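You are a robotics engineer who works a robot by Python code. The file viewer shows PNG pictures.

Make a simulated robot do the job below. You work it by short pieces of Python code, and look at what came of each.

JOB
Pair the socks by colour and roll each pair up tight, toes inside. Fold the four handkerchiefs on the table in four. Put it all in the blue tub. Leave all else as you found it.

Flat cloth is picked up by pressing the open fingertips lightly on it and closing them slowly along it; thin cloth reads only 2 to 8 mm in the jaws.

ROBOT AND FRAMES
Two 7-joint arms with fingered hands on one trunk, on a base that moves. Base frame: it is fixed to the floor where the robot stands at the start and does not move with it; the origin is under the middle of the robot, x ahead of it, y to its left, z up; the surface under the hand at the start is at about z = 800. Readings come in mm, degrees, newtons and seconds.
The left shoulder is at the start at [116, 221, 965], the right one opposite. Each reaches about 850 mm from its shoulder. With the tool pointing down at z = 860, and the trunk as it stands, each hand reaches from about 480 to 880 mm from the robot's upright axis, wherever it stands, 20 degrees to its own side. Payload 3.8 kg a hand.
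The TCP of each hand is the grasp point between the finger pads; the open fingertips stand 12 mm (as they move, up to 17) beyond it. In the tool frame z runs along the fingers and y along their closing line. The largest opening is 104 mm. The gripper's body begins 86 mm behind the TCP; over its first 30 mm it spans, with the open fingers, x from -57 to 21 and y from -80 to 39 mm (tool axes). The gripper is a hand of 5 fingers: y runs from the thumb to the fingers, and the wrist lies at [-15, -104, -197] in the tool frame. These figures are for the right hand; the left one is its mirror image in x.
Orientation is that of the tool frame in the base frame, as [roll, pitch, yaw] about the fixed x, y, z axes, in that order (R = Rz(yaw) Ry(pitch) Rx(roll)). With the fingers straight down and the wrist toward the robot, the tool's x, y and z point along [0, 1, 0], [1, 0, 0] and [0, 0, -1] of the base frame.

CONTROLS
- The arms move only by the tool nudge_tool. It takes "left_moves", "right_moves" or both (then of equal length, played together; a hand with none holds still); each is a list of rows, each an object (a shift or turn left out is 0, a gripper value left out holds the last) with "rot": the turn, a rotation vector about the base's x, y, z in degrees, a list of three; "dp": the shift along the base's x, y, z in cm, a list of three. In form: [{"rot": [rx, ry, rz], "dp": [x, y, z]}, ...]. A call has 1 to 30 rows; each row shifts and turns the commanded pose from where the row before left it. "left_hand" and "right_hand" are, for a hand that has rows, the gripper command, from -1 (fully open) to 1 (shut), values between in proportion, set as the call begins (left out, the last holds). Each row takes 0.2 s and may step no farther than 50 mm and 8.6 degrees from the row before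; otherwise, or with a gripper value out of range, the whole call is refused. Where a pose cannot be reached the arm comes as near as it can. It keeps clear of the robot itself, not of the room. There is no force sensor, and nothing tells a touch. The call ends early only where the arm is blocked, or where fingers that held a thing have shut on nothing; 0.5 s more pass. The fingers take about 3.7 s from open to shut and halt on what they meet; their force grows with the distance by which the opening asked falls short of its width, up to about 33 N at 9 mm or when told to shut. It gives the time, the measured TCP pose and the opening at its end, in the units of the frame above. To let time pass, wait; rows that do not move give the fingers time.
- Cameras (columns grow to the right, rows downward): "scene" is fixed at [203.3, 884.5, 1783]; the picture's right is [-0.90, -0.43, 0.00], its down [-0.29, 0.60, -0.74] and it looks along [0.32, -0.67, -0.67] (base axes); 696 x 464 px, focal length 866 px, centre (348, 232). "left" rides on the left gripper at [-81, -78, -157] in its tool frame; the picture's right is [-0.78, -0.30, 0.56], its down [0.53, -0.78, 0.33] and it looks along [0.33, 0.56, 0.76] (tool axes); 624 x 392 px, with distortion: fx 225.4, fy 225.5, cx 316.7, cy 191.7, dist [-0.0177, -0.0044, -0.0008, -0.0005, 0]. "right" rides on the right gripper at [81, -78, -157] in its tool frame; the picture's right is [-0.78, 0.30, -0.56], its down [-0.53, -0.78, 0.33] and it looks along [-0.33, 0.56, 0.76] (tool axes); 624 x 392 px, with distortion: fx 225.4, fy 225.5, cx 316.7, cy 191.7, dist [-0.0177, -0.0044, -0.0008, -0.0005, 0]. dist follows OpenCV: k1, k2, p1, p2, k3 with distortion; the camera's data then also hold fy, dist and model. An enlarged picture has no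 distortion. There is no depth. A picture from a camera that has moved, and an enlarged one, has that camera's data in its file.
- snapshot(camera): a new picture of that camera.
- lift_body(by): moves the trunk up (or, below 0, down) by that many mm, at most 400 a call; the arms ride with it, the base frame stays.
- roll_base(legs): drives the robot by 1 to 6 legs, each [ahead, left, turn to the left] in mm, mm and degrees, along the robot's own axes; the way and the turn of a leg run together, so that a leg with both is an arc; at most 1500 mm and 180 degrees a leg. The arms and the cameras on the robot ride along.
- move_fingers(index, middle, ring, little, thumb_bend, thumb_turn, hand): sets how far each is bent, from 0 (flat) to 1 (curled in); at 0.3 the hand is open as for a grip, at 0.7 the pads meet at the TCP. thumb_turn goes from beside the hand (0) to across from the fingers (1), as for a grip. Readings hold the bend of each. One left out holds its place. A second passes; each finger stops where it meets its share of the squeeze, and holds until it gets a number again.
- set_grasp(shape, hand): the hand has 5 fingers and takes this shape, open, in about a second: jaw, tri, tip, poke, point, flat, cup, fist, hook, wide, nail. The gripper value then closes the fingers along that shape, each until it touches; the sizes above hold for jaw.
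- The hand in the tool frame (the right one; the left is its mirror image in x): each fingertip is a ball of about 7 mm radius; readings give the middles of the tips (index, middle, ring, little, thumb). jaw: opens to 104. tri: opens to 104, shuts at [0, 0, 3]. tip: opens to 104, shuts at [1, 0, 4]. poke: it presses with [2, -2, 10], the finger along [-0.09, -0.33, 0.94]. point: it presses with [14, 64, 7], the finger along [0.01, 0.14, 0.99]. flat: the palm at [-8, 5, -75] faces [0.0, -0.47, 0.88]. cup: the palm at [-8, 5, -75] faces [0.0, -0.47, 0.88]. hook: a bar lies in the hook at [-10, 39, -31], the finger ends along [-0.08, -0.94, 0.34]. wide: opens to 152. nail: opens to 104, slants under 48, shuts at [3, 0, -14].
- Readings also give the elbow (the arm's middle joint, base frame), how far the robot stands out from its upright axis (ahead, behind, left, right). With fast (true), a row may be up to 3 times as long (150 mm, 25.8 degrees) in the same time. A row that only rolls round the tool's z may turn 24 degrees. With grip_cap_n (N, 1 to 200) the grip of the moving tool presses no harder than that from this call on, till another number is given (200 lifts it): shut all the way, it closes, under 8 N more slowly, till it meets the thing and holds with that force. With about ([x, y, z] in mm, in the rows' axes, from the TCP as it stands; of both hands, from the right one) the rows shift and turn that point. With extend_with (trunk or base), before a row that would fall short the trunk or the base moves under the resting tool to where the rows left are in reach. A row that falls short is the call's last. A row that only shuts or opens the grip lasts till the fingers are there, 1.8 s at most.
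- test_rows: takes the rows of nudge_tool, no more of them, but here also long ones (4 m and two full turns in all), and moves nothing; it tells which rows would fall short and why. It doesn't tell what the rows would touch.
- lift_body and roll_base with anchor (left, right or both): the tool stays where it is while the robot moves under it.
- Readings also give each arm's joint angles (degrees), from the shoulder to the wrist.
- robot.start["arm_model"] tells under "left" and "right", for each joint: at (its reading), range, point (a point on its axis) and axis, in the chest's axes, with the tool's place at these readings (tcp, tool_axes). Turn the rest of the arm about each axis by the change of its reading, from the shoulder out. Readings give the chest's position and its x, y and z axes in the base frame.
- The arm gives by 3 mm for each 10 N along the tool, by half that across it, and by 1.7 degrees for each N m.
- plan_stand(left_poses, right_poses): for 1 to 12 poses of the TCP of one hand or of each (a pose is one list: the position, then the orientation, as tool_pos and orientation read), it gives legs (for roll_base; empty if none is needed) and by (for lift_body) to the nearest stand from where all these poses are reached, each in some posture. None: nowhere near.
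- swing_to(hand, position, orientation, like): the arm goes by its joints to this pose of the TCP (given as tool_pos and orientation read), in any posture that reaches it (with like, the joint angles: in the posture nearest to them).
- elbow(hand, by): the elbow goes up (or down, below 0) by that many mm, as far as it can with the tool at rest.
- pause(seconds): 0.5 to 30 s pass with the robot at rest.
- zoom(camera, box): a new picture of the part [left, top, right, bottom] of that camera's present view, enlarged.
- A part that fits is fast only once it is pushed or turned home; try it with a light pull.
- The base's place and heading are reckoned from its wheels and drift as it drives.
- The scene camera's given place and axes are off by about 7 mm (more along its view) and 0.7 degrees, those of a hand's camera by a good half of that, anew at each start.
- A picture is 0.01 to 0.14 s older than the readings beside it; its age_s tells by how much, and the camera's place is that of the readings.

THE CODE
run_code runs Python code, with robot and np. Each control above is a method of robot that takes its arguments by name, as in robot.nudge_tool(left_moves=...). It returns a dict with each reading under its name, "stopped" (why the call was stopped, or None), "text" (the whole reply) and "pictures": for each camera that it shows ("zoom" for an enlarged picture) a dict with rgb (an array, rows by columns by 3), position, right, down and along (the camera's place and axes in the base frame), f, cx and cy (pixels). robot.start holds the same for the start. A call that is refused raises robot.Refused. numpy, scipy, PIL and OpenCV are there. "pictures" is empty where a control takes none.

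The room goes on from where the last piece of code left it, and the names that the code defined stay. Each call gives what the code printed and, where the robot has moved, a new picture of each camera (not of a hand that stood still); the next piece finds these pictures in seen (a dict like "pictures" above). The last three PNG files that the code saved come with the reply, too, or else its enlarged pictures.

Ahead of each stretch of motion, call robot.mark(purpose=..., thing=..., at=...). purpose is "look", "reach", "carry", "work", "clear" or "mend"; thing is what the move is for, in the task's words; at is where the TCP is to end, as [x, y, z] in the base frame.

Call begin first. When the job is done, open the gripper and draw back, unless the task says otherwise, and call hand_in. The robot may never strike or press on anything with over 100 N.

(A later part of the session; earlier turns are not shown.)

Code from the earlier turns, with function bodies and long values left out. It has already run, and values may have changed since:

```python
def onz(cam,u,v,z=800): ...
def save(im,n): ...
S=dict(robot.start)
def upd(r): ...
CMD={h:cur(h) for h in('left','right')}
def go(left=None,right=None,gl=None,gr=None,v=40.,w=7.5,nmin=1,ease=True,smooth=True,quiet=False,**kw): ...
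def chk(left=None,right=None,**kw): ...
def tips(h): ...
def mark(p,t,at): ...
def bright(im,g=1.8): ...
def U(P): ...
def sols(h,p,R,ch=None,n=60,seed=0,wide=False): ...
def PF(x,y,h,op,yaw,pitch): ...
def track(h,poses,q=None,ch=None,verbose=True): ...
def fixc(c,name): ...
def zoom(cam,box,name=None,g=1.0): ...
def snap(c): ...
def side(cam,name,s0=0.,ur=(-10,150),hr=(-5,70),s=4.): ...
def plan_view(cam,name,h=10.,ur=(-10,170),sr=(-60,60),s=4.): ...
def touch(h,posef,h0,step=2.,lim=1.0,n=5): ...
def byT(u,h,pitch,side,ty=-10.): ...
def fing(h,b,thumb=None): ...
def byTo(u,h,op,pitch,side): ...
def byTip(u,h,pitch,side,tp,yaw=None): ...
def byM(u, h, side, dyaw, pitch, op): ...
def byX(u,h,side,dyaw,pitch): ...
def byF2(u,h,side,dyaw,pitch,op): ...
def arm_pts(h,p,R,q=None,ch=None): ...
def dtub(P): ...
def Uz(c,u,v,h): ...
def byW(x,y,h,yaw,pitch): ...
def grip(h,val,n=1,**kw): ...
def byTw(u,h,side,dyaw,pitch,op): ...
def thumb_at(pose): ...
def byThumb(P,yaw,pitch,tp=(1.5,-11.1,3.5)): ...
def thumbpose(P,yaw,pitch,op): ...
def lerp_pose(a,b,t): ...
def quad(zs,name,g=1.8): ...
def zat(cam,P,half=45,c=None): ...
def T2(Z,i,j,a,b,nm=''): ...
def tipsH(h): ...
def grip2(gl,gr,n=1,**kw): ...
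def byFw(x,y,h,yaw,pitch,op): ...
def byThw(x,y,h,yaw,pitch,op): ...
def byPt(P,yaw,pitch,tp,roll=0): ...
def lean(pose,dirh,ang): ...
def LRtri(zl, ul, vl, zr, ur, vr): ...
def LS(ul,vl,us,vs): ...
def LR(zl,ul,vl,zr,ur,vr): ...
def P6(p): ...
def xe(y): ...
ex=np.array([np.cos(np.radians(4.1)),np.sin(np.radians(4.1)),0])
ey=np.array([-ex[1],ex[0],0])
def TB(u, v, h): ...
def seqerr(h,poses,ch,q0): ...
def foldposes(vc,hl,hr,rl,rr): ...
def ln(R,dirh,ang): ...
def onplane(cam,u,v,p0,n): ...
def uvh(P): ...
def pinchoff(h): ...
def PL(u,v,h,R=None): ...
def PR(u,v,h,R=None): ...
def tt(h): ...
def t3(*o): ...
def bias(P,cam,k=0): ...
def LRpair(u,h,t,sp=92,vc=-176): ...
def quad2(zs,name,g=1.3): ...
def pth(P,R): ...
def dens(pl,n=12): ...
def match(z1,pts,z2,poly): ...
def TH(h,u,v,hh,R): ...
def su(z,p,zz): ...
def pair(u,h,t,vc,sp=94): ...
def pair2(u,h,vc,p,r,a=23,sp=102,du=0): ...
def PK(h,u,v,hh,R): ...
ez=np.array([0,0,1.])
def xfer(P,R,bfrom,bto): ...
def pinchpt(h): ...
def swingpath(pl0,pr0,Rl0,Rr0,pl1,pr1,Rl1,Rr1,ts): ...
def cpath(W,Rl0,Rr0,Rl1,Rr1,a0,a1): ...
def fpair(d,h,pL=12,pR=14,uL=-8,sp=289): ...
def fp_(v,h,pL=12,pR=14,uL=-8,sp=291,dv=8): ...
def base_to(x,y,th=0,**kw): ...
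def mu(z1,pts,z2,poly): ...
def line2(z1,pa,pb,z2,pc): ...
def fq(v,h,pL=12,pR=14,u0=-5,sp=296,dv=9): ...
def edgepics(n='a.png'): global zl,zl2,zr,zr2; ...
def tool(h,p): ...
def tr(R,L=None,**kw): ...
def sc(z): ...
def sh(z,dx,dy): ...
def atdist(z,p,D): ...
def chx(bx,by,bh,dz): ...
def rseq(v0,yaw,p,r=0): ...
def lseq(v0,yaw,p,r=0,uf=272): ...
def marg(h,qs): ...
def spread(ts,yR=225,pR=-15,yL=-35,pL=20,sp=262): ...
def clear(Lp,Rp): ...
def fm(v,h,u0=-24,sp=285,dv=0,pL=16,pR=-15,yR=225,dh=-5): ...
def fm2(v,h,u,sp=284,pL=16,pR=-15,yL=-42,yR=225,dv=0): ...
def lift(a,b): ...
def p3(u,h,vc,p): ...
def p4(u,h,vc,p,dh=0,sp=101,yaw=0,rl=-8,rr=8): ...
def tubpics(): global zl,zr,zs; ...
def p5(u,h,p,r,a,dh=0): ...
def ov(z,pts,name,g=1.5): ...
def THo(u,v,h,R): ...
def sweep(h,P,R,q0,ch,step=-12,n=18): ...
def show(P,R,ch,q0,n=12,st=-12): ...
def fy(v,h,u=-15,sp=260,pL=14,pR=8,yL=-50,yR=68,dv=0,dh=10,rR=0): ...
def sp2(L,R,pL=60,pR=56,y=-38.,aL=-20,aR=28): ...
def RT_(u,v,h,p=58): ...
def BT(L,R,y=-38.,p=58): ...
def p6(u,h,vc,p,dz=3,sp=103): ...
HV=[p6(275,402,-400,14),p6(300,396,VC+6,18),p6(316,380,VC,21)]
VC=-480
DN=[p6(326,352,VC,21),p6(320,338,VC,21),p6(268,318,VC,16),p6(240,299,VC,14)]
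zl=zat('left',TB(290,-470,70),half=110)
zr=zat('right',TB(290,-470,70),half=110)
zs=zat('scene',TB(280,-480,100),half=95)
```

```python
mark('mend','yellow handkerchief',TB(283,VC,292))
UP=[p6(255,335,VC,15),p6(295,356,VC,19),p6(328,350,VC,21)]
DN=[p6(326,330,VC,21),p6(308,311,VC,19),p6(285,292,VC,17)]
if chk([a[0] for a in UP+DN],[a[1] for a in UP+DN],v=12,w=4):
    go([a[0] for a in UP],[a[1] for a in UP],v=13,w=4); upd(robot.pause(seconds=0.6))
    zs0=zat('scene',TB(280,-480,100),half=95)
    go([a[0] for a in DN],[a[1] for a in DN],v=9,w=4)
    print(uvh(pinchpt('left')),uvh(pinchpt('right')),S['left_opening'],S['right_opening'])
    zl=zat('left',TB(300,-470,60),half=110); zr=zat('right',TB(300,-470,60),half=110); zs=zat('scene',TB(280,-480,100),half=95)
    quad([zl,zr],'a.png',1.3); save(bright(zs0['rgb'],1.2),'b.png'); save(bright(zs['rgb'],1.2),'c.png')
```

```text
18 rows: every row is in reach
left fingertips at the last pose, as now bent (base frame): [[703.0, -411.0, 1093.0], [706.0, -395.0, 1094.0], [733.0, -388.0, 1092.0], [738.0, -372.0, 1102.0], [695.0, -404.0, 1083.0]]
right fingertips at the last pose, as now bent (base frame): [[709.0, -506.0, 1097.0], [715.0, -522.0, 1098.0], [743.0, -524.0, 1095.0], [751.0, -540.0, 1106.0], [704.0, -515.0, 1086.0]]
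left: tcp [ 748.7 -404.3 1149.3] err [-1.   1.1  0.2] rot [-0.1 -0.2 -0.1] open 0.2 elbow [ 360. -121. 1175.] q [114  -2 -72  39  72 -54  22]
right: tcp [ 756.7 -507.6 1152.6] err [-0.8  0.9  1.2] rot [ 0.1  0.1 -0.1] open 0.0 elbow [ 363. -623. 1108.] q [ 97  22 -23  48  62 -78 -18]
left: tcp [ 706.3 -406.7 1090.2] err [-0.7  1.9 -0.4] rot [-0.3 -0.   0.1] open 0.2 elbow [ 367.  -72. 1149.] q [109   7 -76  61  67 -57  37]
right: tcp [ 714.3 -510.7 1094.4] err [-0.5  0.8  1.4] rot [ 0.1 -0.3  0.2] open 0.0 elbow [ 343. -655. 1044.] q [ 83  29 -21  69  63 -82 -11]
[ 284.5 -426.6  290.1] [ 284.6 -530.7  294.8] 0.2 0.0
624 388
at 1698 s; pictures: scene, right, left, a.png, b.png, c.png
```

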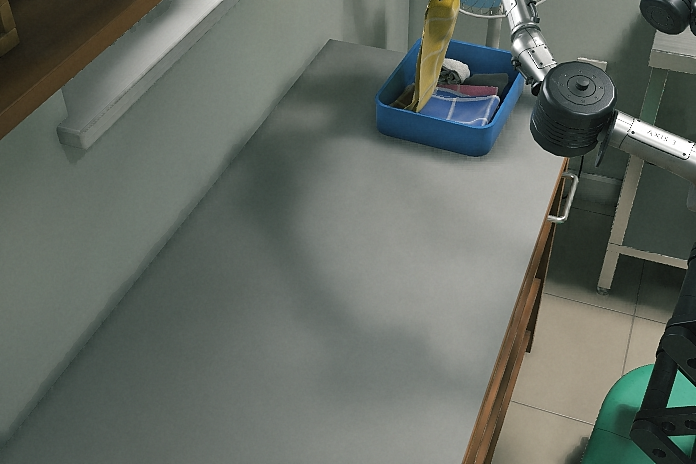

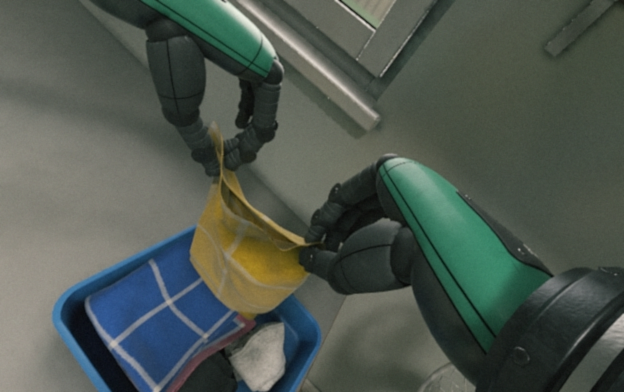

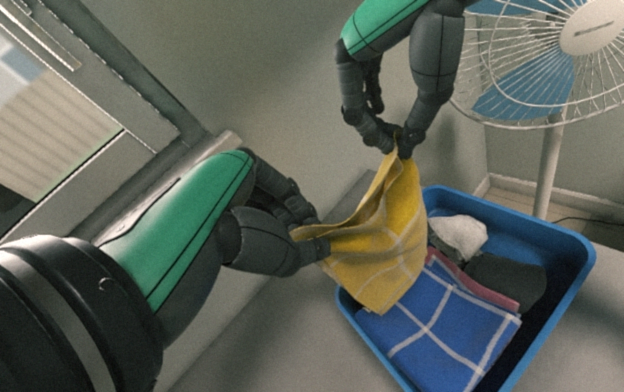

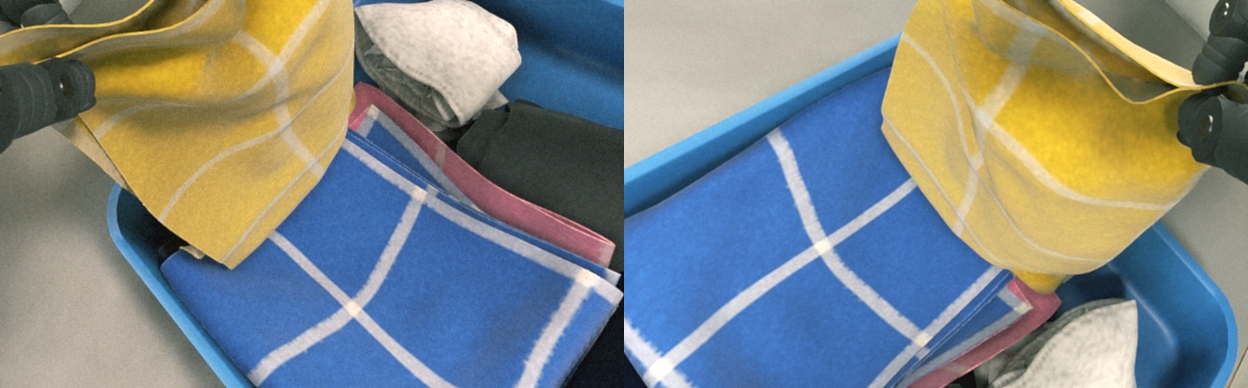

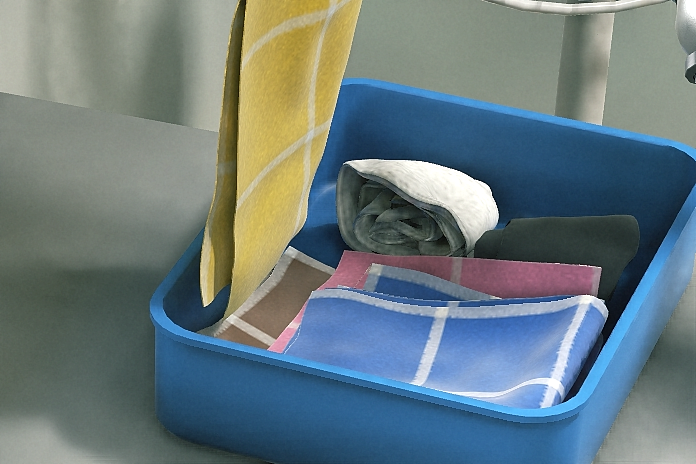

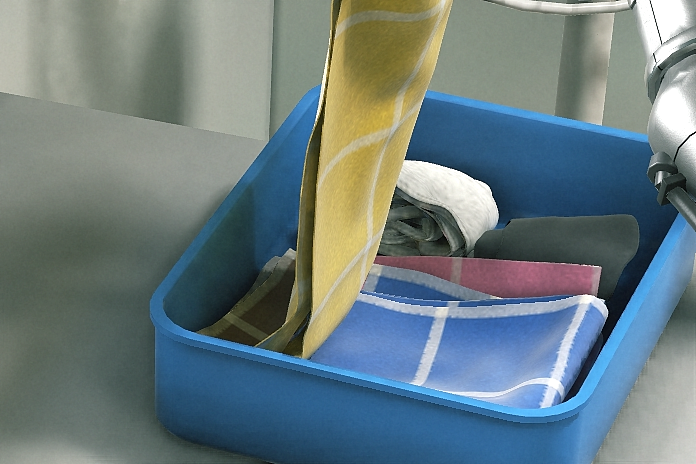

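```python
mark('work','yellow handkerchief',TB(300,VC,65))
DN=[p6(252,258,VC,14),p6(214,222,VC,12),p6(182,192,VC,12,2),p6(164,176,VC,12,2)]
if chk([a[0] for a in DN],[a[1] for a in DN],v=12,w=4):
    go([a[0] for a in DN],[a[1] for a in DN],v=13,w=4)
    print(uvh(pinchpt('left')),uvh(pinchpt('right')),S['left_opening'],S['right_opening'])
    zl=zat('left',TB(260,-470,50),half=150); zr=zat('right',TB(260,-470,50),half=150); zs=zat('scene',TB(260,-480,70),half=95)
    quad([zl,zr],'a.png',1.3); save(bright(zs['rgb'],1.2),'c.png')
```

```text
16 rows: every row is in reach
left fingertips at the last pose, as now bent (base frame): [[583.0, -420.0, 977.0], [586.0, -405.0, 979.0], [613.0, -397.0, 975.0], [619.0, -382.0, 985.0], [574.0, -413.0, 968.0]]
right fingertips at the last pose, as now bent (base frame): [[589.0, -515.0, 981.0], [595.0, -530.0, 982.0], [623.0, -533.0, 976.0], [631.0, -548.0, 987.0], [583.0, -524.0, 971.0]]
left: tcp [ 585.1 -416.2  975.4] err [-1.4  1.1  0.8] rot [-0.1 -0.2  0.1] open 0.2 elbow [ 363.  -14. 1102.] q [101  19 -83  96  52 -63  63]
right: tcp [ 593.1 -519.   977. ] err [-1.1  1.   1. ] rot [ 0.  -0.1  0.1] open 0.0 elbow [ 243. -724.  951.] q [ 50  44 -12 106  68 -80   1]
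[ 162.7 -427.3  175.8] [ 162.9 -530.4  178. ] 0.2 0.0
624 388
at 1702 s; pictures: scene, right, left, a.png, c.png
```

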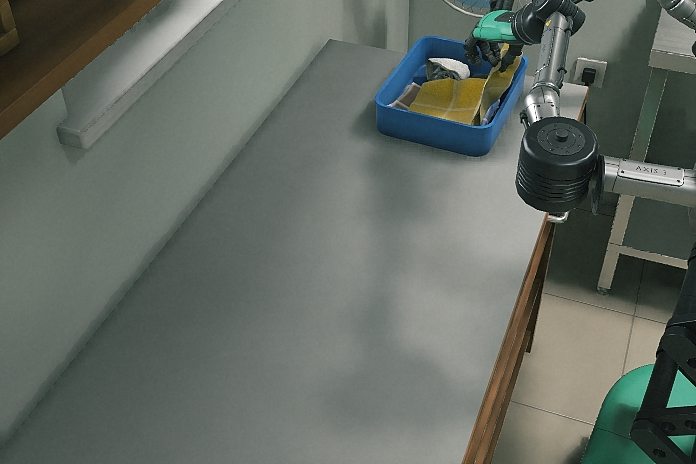

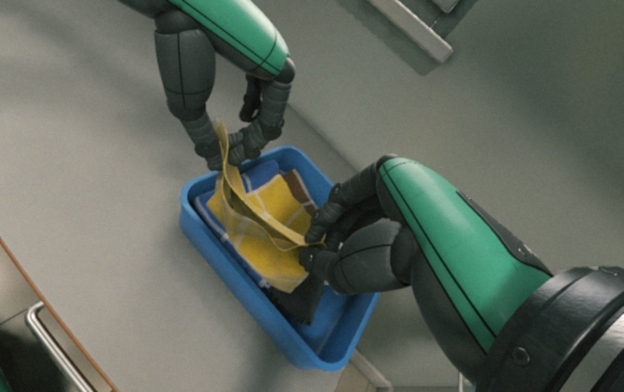

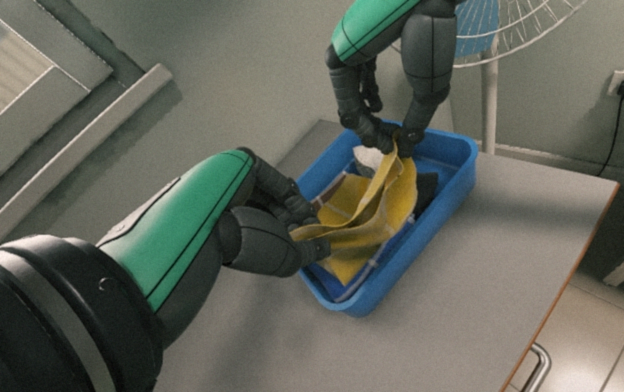

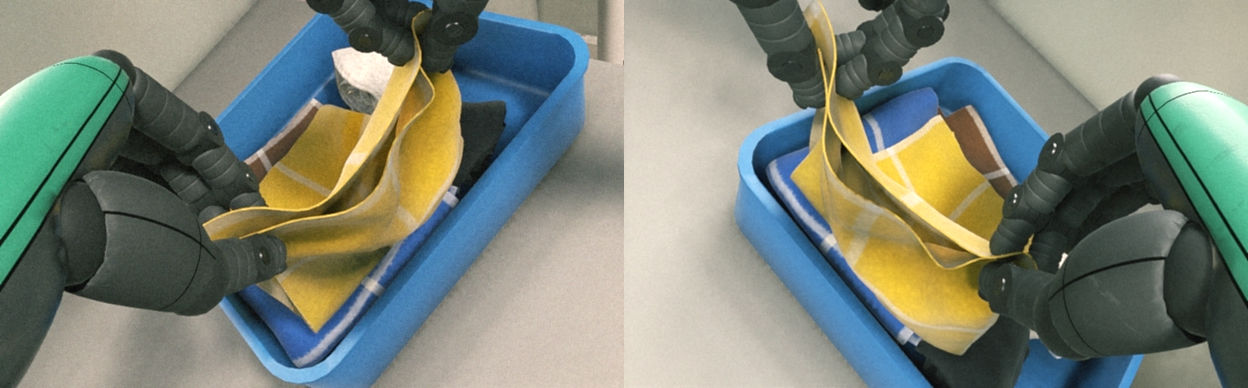

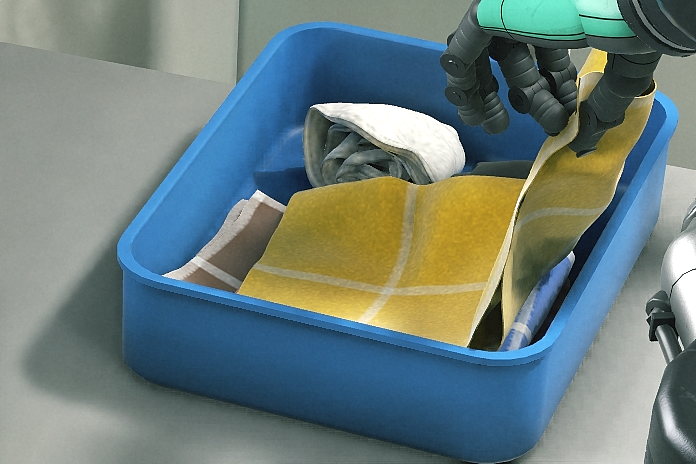

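```python
for hh in (30,40):
    print(hh,'R',[uvh(onz(zr,*p,797+hh)) for p in [(316,114),(364,180),(252,156),(290,195)]],'L',[uvh(onz(zl,*p,797+hh)) for p in [(322,105),(275,165),(316,333)]])
print('line end',t3((sc(zs),255,267),(zr,364,180)),t3((sc(zs),255,267),(zl,275,165)),t3((zs,255,267),(zr,364,180)),'right corner',t3((sc(zs),292,193),(zl,322,105)))
print('rim R',[uvh(onz(zr,*p,865)) for p in [(205,118),(310,72),(400,130),(143,205),(230,305)]])
```

```text
30 R [array([ 336.5, -404.3,   30. ]), array([ 325.3, -481.5,   30. ]), array([ 252.4, -411.7,   30. ]), array([ 255.1, -455.6,   30. ])] L [array([ 334.4, -544.5,   30. ]), array([ 327.2, -473.5,   30. ]), array([ 194.4, -400.2,   30. ])]
40 R [array([ 326.8, -408.3,   40. ]), array([ 316. , -482.9,   40. ]), array([ 245.6, -415.4,   40. ]), array([ 248.2, -457.8,   40. ])] L [array([ 324.5, -540.8,   40. ]), array([ 317.5, -472.2,   40. ]), array([ 189.2, -401.3,   40. ])]
line end (array([ 319.2, -479.6,   24.2]), np.float64(8.6)) (array([ 315.5, -470.4,   30.8]), np.float64(8.1)) (array([ 313.9, -482.2,   37.8]), np.float64(3.1)) right corner (array([ 316. , -537.1,   38. ]), np.float64(7.7))
rim R [array([ 218., -385.,   68.]), array([ 328.8, -381.9,   68. ]), array([ 364.9, -469.9,   68. ]), array([ 148.9, -421.5,   68. ]), array([ 150.6, -497.8,   68. ])]
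at 1702 s; pictures: none, as the robot has not moved
```

```python
BK=[p6(196,170,VC,14,2),p6(236,143,VC,17,1),p6(272,108,VC+1,20,0),p6(296,80,VC+2,23,0),p6(303,68,VC+2,24,0)]
if chk([a[0] for a in BK],[a[1] for a in BK],v=12,w=4):
    go([a[0] for a in BK],[a[1] for a in BK],v=13,w=4)
    print(uvh(pinchpt('left')),uvh(pinchpt('right')),S['left_opening'],S['right_opening'])
    print([uvh(p) for p in tips('left')],[uvh(p) for p in tips('right')])
    zl=zat('left',TB(265,-475,45),half=170); zr=zat('right',TB(265,-475,45),half=170); zs=zat('scene',TB(260,-480,60),half=85)
    save(bright(zl['rgb'],1.3),'a.png'); save(bright(zr['rgb'],1.3),'b.png'); save(bright(zs['rgb'],1.2),'c.png')
```

```text
17 rows: every row is in reach
left fingertips at the last pose, as now bent (base frame): [[721.0, -408.0, 872.0], [723.0, -392.0, 872.0], [751.0, -385.0, 873.0], [755.0, -369.0, 883.0], [713.0, -402.0, 861.0]]
right fingertips at the last pose, as now bent (base frame): [[727.0, -504.0, 872.0], [732.0, -519.0, 873.0], [761.0, -521.0, 872.0], [767.0, -538.0, 883.0], [722.0, -512.0, 860.0]]
left: tcp [ 723.  -404.   869.2] err [-1.4  1.1  0.3] rot [-0.1  0.  -0. ] open 0.2 elbow [ 362.  -52. 1037.] q [ 88  12 -87  66  36 -33  58]
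right: tcp [ 731.3 -507.4  869. ] err [-1.   1.   0.8] rot [0.2 0.  0.1] open 0.0 elbow [ 282. -655.  926.] q [ 53  28 -18  72  67 -55 -27]
[ 301.7 -425.3   68.3] [ 302.1 -528.5   68.8] 0.2 0.0
[array([ 304.8, -429.4,   74.5]), array([ 309.2, -414.2,   75.3]), array([ 336.7, -409.1,   75.8]), array([ 342.2, -394.1,   86.1]), array([ 297.9, -423.2,   63.3])] [array([ 303.8, -525.7,   75.9]), array([ 308.5, -542.4,   75.6]), array([ 337.1, -545.1,   74.3]), array([ 342.3, -562.9,   85.3]), array([ 298.8, -533.3,   63.4])]
at 1705 s; pictures: scene, right, left, a.png, b.png, c.png
```

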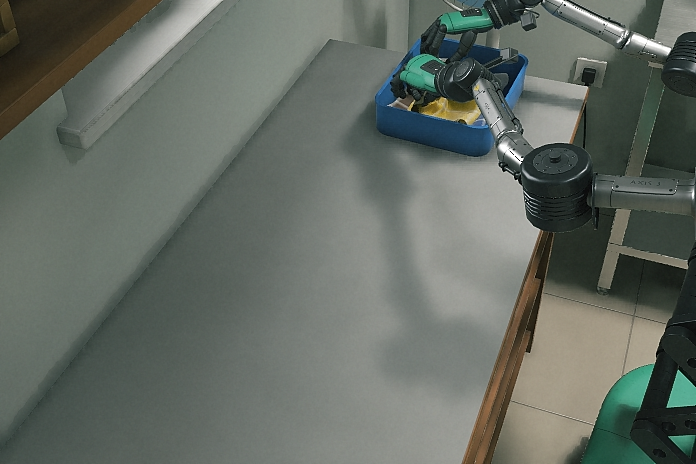

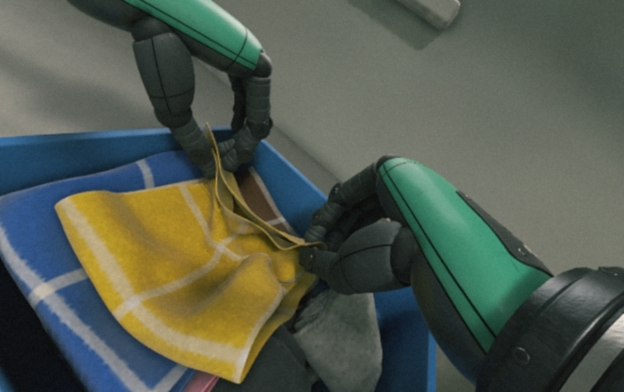

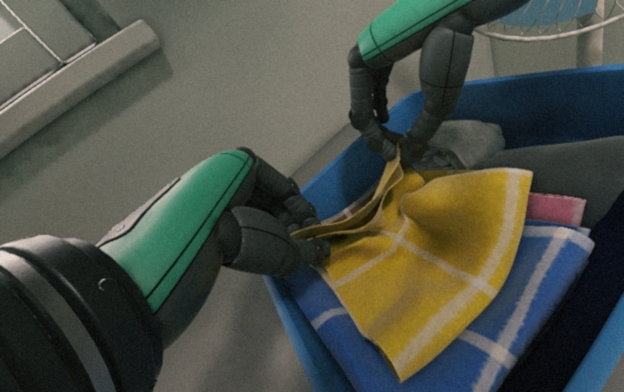

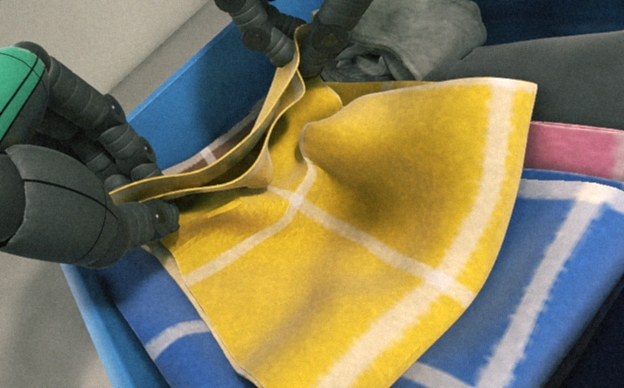

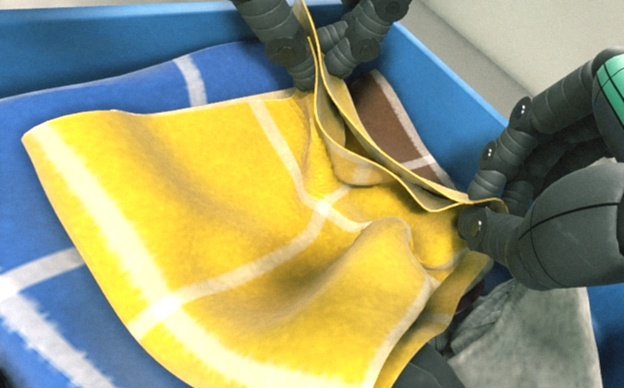

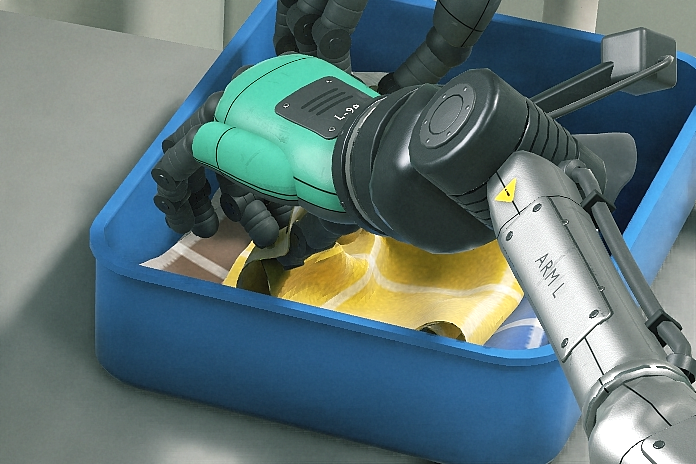

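```python
print('mid cross',t3((zl,437,278),(zr,165,308)),'g cross',t3((zl,297,200),(zr,322,207)),'g left end',t3((zl,188,279),(zr,254,102)))
print('fold mid',t3((zl,471,303),(zr,131,334)))
cl=snap('left'); cr=snap('right')
print('fold left',t3((cl,401,382),(cr,55,207)),'fold right',t3((cl,532,171),(cr,241,384)))
print('blue near cross',t3((cl,508,355),(cr,36,298)))
print('g cross scene',t3((sc(zs),372,278),(zr,322,207)),t3((zs,372,278),(zr,322,207)))
```

```text
mid cross (array([ 207.2, -477.1,   28. ]), np.float64(4.5)) g cross (array([ 272.7, -475.1,   28. ]), np.float64(2.9)) g left end (array([ 277.7, -411.1,   39. ]), np.float64(3.4))
fold mid (array([ 197.6, -477.2,   23.2]), np.float64(4.0))
fold left (array([ 200.9, -404.1,   42.3]), np.float64(4.0)) fold right (array([ 213.3, -553.2,   53. ]), np.float64(3.5))
blue near cross (array([ 176.2, -450.8,   34.2]), np.float64(4.5))
g cross scene (array([ 256.4, -476.5,   28.2]), np.float64(10.7)) (array([ 252.8, -481.1,   42.2]), np.float64(6.1))
at 1705 s; pictures: none, as the robot has not moved
```

```python
BK=[p6(290,92,VC+2,22,0),p6(258,126,VC+2,20,0),p6(228,134,VC+2,19,0),p6(242,106,VC+2,20,0),p6(266,80,VC+2,23,0),p6(276,68,VC+2,24,0)]
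if chk([a[0] for a in BK],[a[1] for a in BK],v=10,w=4):
    go([a[0] for a in BK],[a[1] for a in BK],v=11,w=4)
    print(uvh(pinchpt('left')),uvh(pinchpt('right')),S['left_opening'],S['right_opening'])
    cl=snap('left'); cr=snap('right')
    zl=zat('left',TB(265,-475,45),half=170,c=cl); zr=zat('right',TB(265,-475,45),half=170,c=cr); zs=zat('scene',TB(260,-480,60),half=85)
    save(bright(zl['rgb'],1.3),'a.png'); save(bright(zr['rgb'],1.3),'b.png'); save(bright(zs['rgb'],1.2),'c.png')
```

```text
20 rows: every row is in reach
left fingertips at the last pose, as now bent (base frame): [[694.0, -410.0, 872.0], [696.0, -394.0, 872.0], [723.0, -387.0, 873.0], [728.0, -371.0, 883.0], [686.0, -404.0, 860.0]]
right fingertips at the last pose, as now bent (base frame): [[699.0, -506.0, 872.0], [705.0, -521.0, 873.0], [733.0, -523.0, 872.0], [740.0, -540.0, 883.0], [695.0, -514.0, 860.0]]
left: tcp [ 697.1 -405.7  869.2] err [-0.4  1.4  0.3] rot [-0.1 -0.  -0.1] open 0.2 elbow [ 359.  -35. 1033.] q [ 88  15 -87  75  31 -37  63]
right: tcp [ 705.  -509.3  869.8] err [-0.3  1.   1.6] rot [0.1 0.1 0.1] open 0.0 elbow [ 261. -671.  914.] q [ 48  31 -16  81  67 -55 -23]
[ 275.7 -425.1   68.3] [ 275.7 -528.5   69.6] 0.2 0.0
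at 1709 s; pictures: scene, right, left, a.png, b.png, c.png
```

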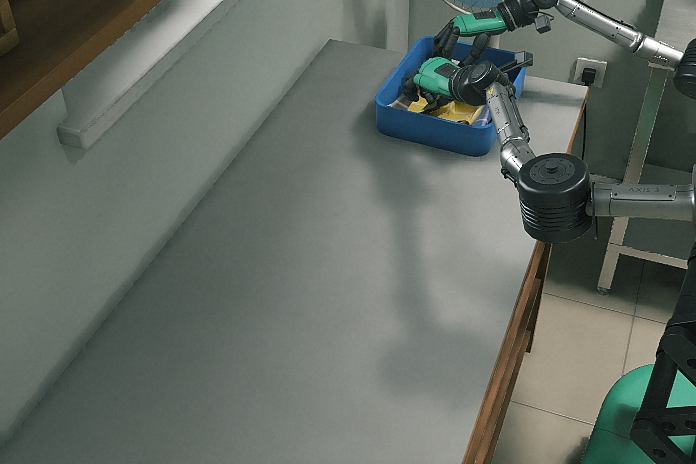

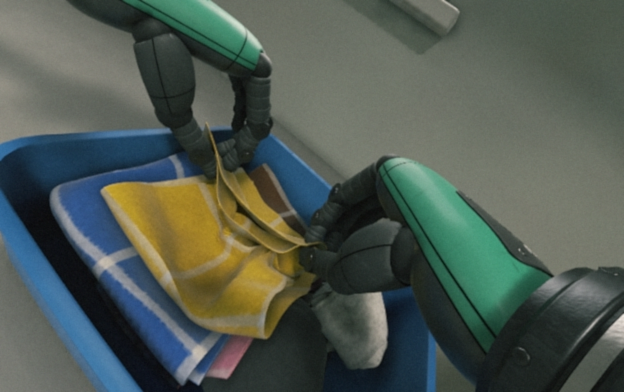

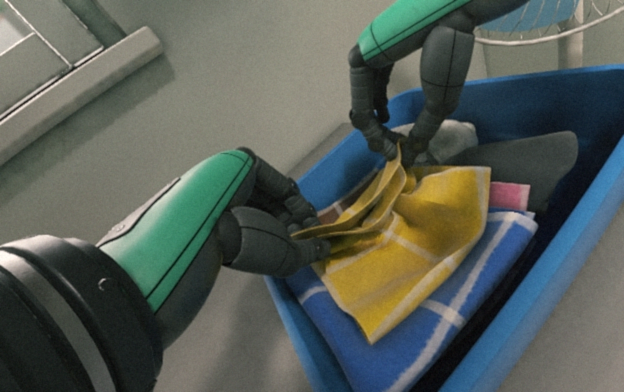

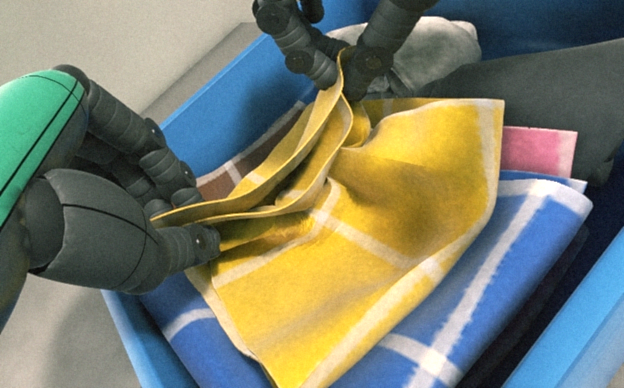

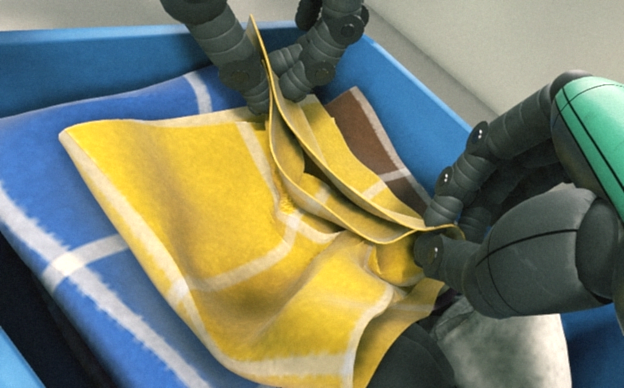

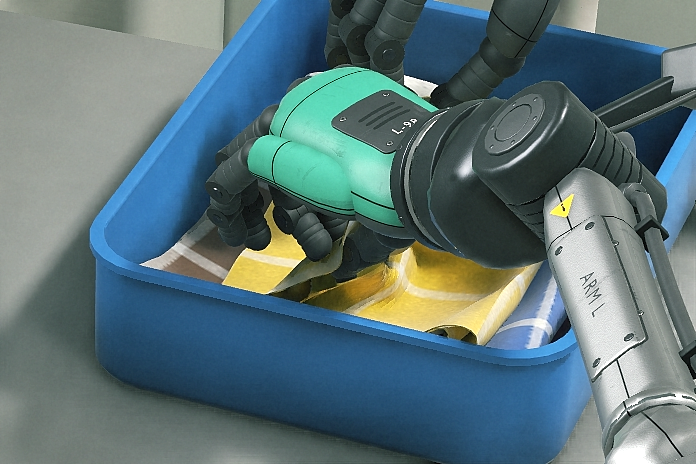

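```python
BK=[p6(290,64,VC+2,21,0),p6(303,60,VC+2,17,0)]
if chk([a[0] for a in BK],[a[1] for a in BK],v=7,w=3):
    go([a[0] for a in BK],[a[1] for a in BK],v=7,w=3)
    print(uvh(pinchpt('left')),uvh(pinchpt('right')),S['left_opening'],S['right_opening'])
    print([uvh(p) for p in tips('left')],[uvh(p) for p in tips('right')])
    cl=snap('left'); cr=snap('right')
    zl=zat('left',TB(265,-475,45),half=170,c=cl); zr=zat('right',TB(265,-475,45),half=170,c=cr); zs=zat('scene',TB(280,-450,55),half=60)
    save(bright(zl['rgb'],1.3),'a.png'); save(bright(zr['rgb'],1.3),'b.png'); save(bright(zs['rgb'],1.2),'c.png')
```

```text
6 rows: every row is in reach
left fingertips at the last pose, as now bent (base frame): [[721.0, -408.0, 863.0], [724.0, -392.0, 864.0], [751.0, -385.0, 862.0], [756.0, -369.0, 872.0], [713.0, -401.0, 853.0]]
right fingertips at the last pose, as now bent (base frame): [[727.0, -504.0, 864.0], [733.0, -519.0, 865.0], [761.0, -521.0, 862.0], [769.0, -537.0, 872.0], [722.0, -512.0, 853.0]]
left: tcp [ 723.4 -404.2  861.4] err [-1.4  1.1  1.3] rot [-0.1 -0.  -0. ] open 0.2 elbow [ 368.  -70. 1054.] q [ 92   8 -90  60  52 -35  48]
right: tcp [ 731.7 -506.9  860.4] err [-0.9  1.3  0.9] rot [ 0.2 -0.2 -0.2] open 0.0 elbow [ 297. -651.  939.] q [ 58  28 -21  68  63 -60 -24]
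[ 301.7 -425.3   61.3] [ 302.2 -528.1   60.9] 0.2 0.0
[array([ 305.4, -429.8,   66.8]), array([ 309.9, -414.6,   68. ]), array([ 337.3, -409.4,   65.8]), array([ 344. , -395.1,   76.2]), array([ 297.4, -423. ,   56.8])] [array([ 304.7, -525. ,   67.6]), array([ 309.2, -541.8,   67.7]), array([ 337.6, -544.8,   63.6]), array([ 343.9, -561.9,   74.8]), array([ 298.3, -533.2,   56.1])]
at 1711 s; pictures: scene, right, left, a.png, b.png, c.png
```

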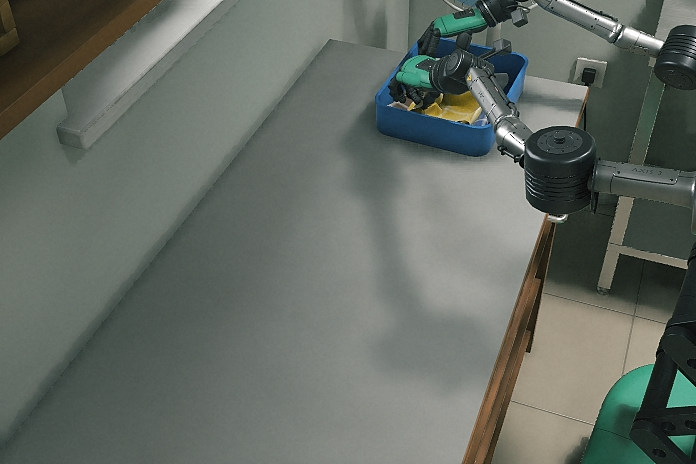

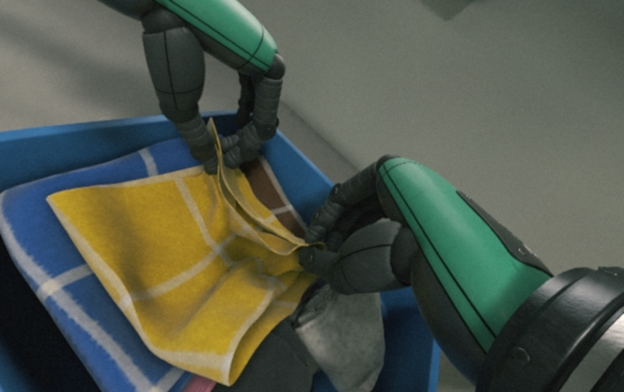

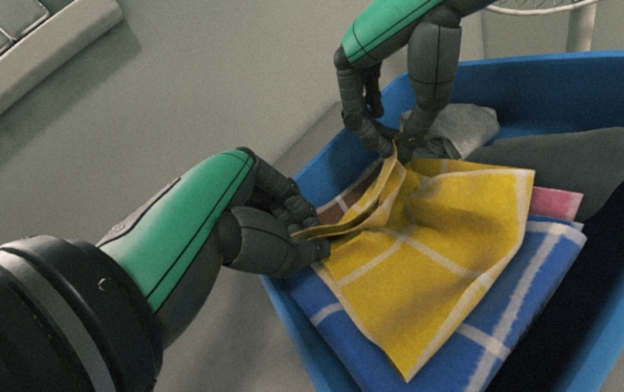

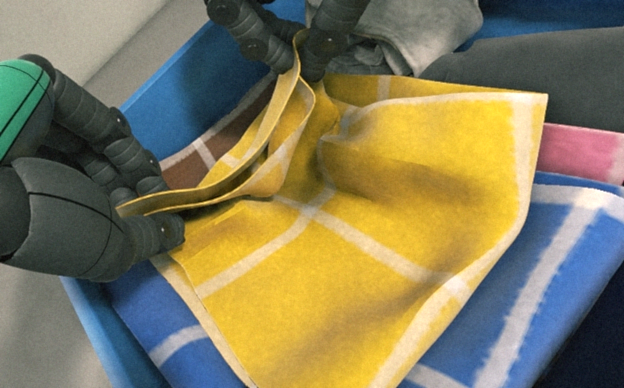

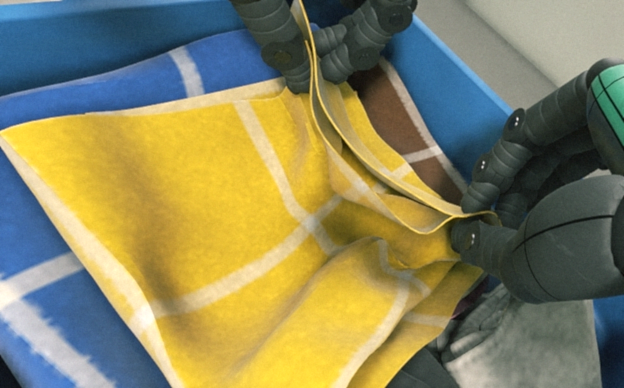

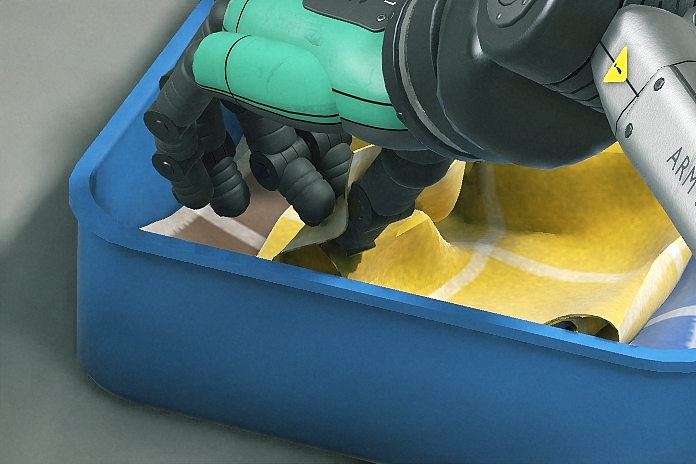

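```python
mark('clear','yellow handkerchief',TB(300,VC,170))
upd(robot.move_fingers(hand='right',index=.4,middle=.42,ring=.5,little=.5))
upd(robot.move_fingers(hand='left',index=.4,middle=.42,ring=.5,little=.5))
print([uvh(p) for p in tips('left')],[uvh(p) for p in tips('right')])
cl=snap('left'); cr=snap('right')
zl=zat('left',TB(275,-475,45),half=170,c=cl); zr=zat('right',TB(275,-475,45),half=170,c=cr); zs=zat('scene',TB(290,-450,55),half=60)
save(bright(zl['rgb'],1.3),'a.png'); save(bright(zr['rgb'],1.3),'b.png'); save(bright(zs['rgb'],1.2),'c.png')
```

```text
[array([ 332.4, -444.7,   68. ]), array([ 335.1, -429.3,   65.8]), array([ 350. , -416.7,   70.1]), array([ 357.5, -402.1,   80.4]), array([ 303.6, -425.6,   59. ])] [array([ 346.6, -504.5,   74.7]), array([ 353.1, -519.6,   71.9]), array([ 350.1, -538.9,   68.8]), array([ 356.6, -555. ,   78.7]), array([ 303.3, -530.4,   59.8])]
at 1714 s; pictures: scene, right, left, a.png, b.png, c.png
```

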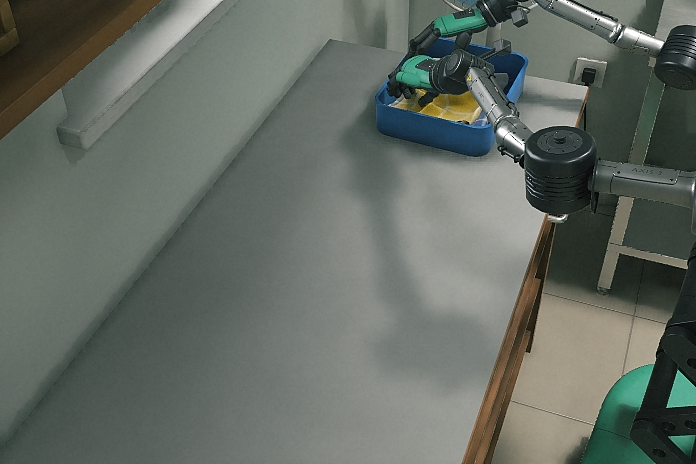

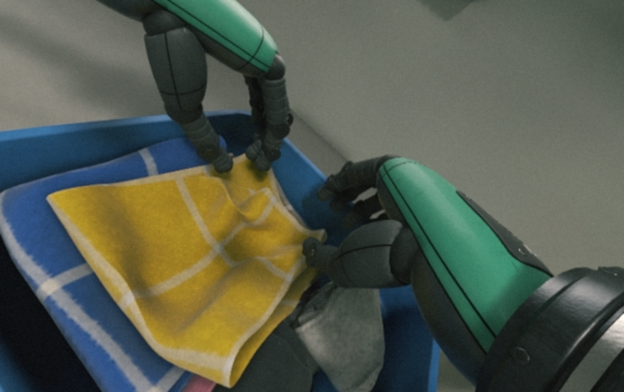

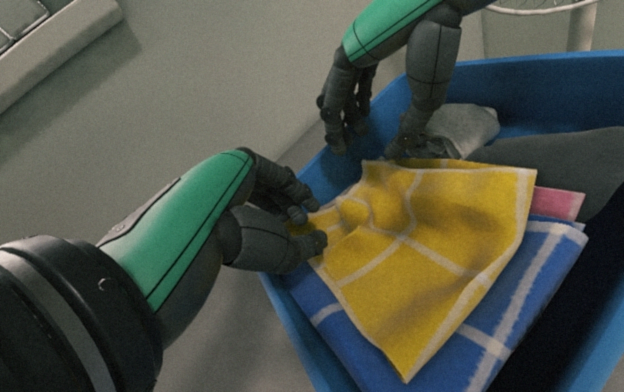

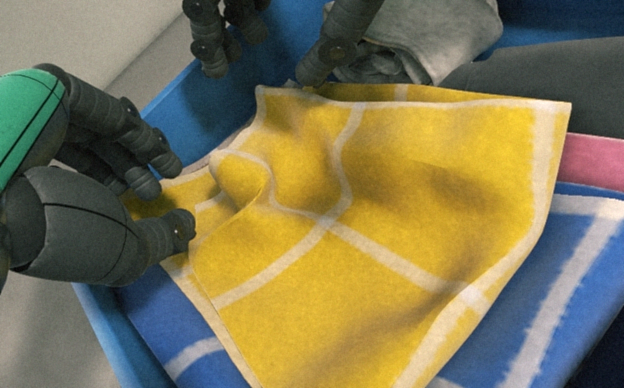

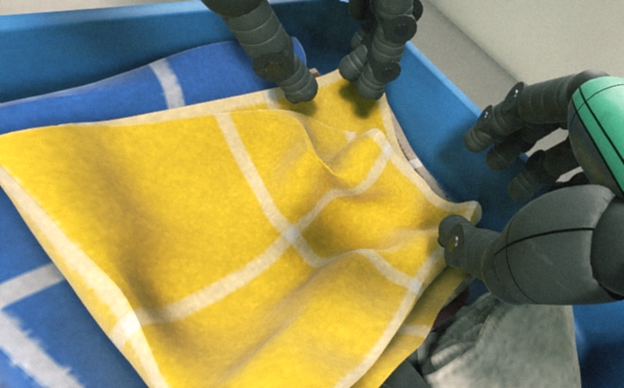

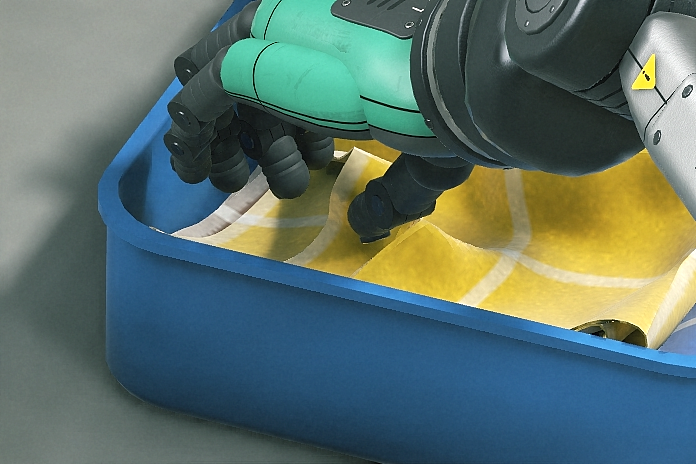

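```python
PLc,RLc=CMD['left']; PRc,RRc=CMD['right']
go([(PLc+25*ez,RLc),(PLc+90*ez-30*ex+10*ey,RLc)],[(PRc+25*ez,RRc),(PRc+90*ez-30*ex-10*ey,RRc)],v=16,w=4)
cl=snap('left'); cr=snap('right')
zl=zat('left',TB(280,-475,45),half=105,c=cl); zr=zat('right',TB(280,-475,45),half=105,c=cr); zs=zat('scene',TB(275,-480,45),half=62)
save(bright(zl['rgb'],1.2),'a.png'); save(bright(zr['rgb'],1.2),'b.png'); save(bright(zs['rgb'],1.2),'c.png')
```

```text
left: tcp [ 692.6 -396.1  950.6] err [-1.6  1.4  0.5] rot [-0.1 -0.1 -0.1] open 37.0 elbow [ 367.  -33. 1094.] q [100  15 -87  75  55 -46  51]
right: tcp [ 702.8 -519.2  950.6] err [-0.6  1.1  1.1] rot [ 0.2 -0.3 -0.3] open 36.7 elbow [ 295. -676.  958.] q [ 60  33 -18  80  64 -70 -14]
at 1716 s; pictures: scene, right, left, a.png, b.png, c.png
```

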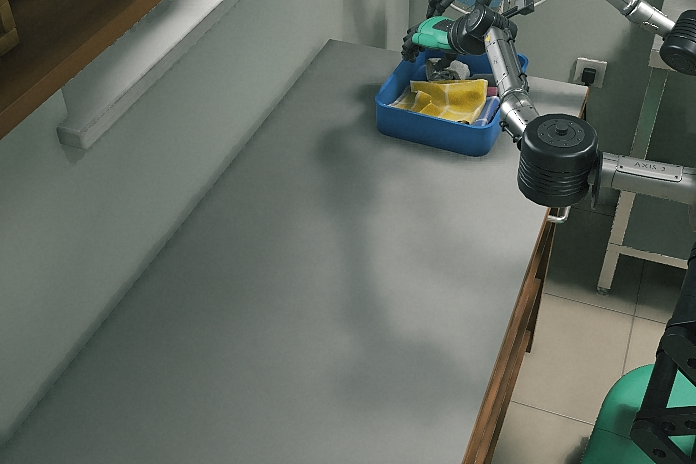

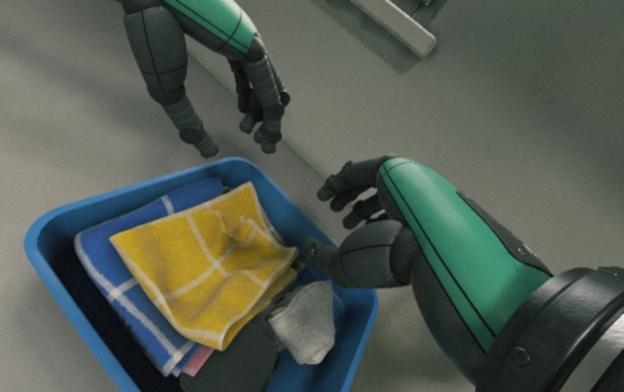

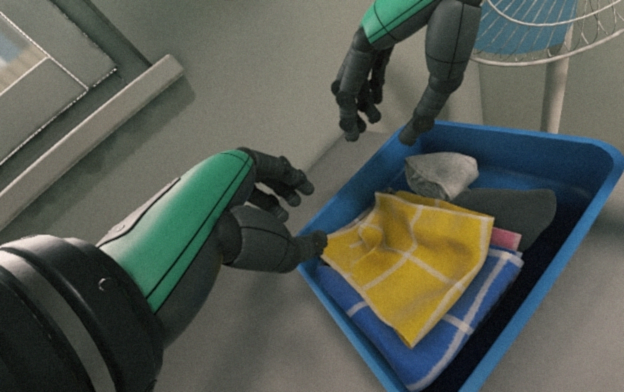

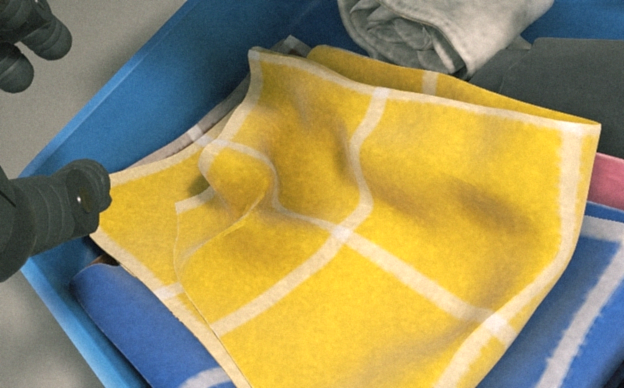

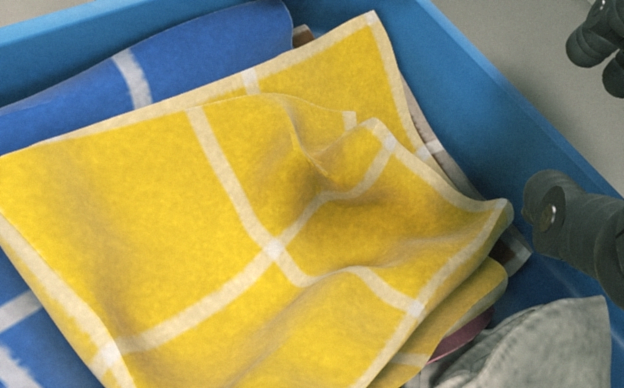

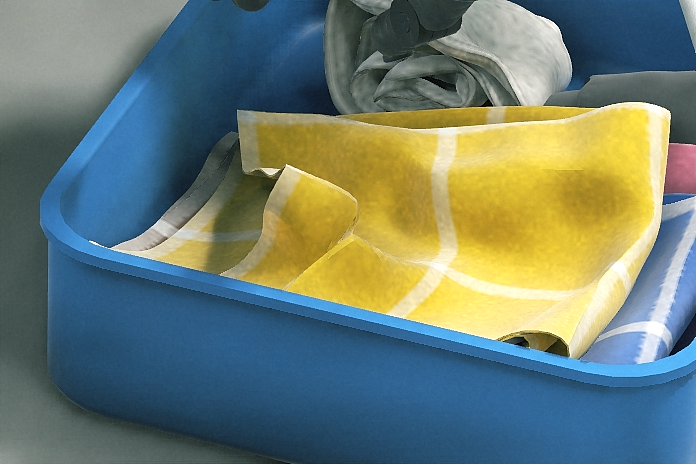

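```python
P0=TB(310,-450,45)
zl=zat('left',P0,half=50,c=cl); zr=zat('right',P0,half=50,c=cr); zs=zat('scene',P0,half=34)
save(bright(zl['rgb'],1.1),'a.png'); save(bright(zr['rgb'],1.1),'b.png'); save(bright(zs['rgb'],1.1),'c.png')
```

```text
at 1716 s; pictures: a.png, b.png, c.png
```

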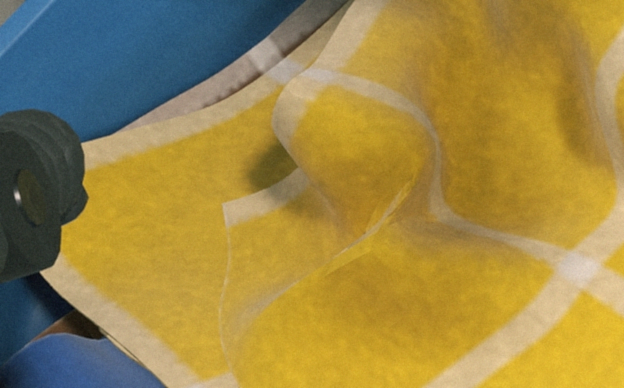

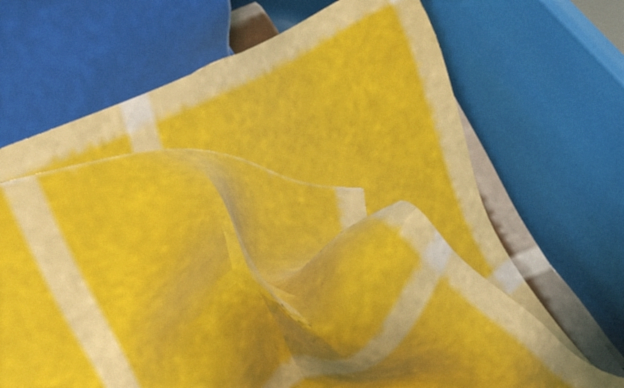

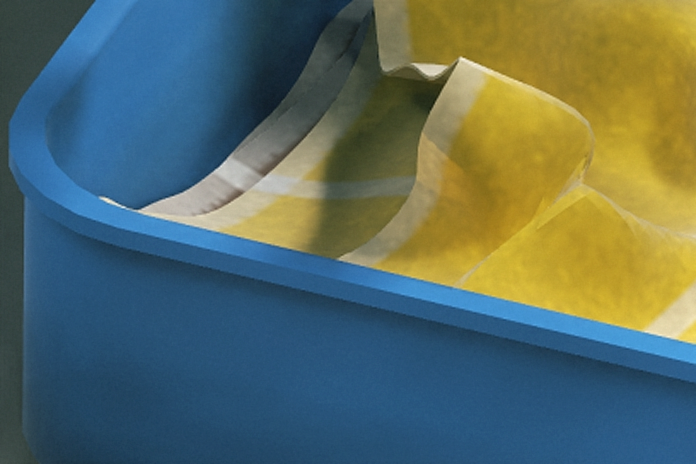

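```python
for nm,a,b in [('top corner',(223,203),(362,188)),('crest',(275,110),(403,201)),('crest line',(310,75),(440,248)),('under line far',(283,72),(507,277)),('under side line',(215,385),(138,105)),('valley',(400,215),(275,290))]:
    print(nm,t3((zl,*a),(zr,*b)))
print('crest S',t3((sc(zs),462,58),(zr,403,201)),t3((sc(zs),462,58),(zr,440,248)))
for hh in (25,35,45): print(hh,'under corner',uvh(onz(zr,412,-8,797+hh)),'side line',uvh(onz(zr,135,98,797+hh)),'top g end',uvh(onz(zr,20,180,797+hh)),'top corner',uvh(onz(zr,362,188,797+hh)))
zl2=zat('left',TB(280,-475,45),half=105,c=cl); zr2=zat('right',TB(280,-475,45),half=105,c=cr)
for nm,a,b in [('g cross',(343,235),(275,250)),('mid cross',(490,325),(106,357)),('top right corner',(250,49),(508,200)),('lower right corner',(312,50),(500,265)),('g right',(381,90),(418,308)),('g left',(215,333),(193,108)),('blue far left',(72,285),(283,3))]:
    print(nm,t3((zl2,*a),(zr2,*b)))
```

```text
top corner (array([ 347.8, -440.6,    9.5]), np.float64(3.3))
crest (array([ 327.6, -459.9,   45.1]), np.float64(2.8))
crest line (array([ 330.9, -471.9,   39.6]), np.float64(3.1))
under line far (array([ 370.6, -478. ,   -2.2]), np.float64(3.4))
under side line (array([ 299.7, -409.5,   37.8]), np.float64(2.2))
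valley (array([ 295.7, -459.4,   35.6]), np.float64(1.8))
crest S (array([ 302.8, -466.4,   63. ]), np.float64(6.9)) (array([ 306.2, -476.9,   56.2]), np.float64(7.3))
25 under corner [ 385.7 -406.4   25. ] side line [ 305.4 -402.1   25. ] top g end [ 274.4 -408.6   25. ] top corner [ 332.9 -446.7   25. ]
35 under corner [ 376.6 -411.2   35. ] side line [ 299.4 -407.1   35. ] top g end [ 269.6 -413.3   35. ] top corner [ 325.9 -450.1   35. ]
45 under corner [ 367.6 -416.    45. ] side line [ 293.4 -412.1   45. ] top g end [ 264.7 -418.    45. ] top corner [ 318.9 -453.4   45. ]
g cross (array([ 271.6, -476.5,    9.7]), np.float64(3.1))
mid cross (array([ 204.1, -476.2,   27.3]), np.float64(5.0))
top right corner (array([ 370.9, -529.9,   22.1]), np.float64(2.6))
lower right corner (array([ 348.9, -550.4,    9.9]), np.float64(2.7))
g right (array([ 290.9, -536.5,   29.9]), np.float64(3.0))
g left (array([ 275.9, -409.1,   28.7]), np.float64(3.3))
blue far left (array([ 345.2, -376.9,   30. ]), np.float64(2.8))
at 1716 s; pictures: 4185_zoom.png, 4186_zoom.png
```

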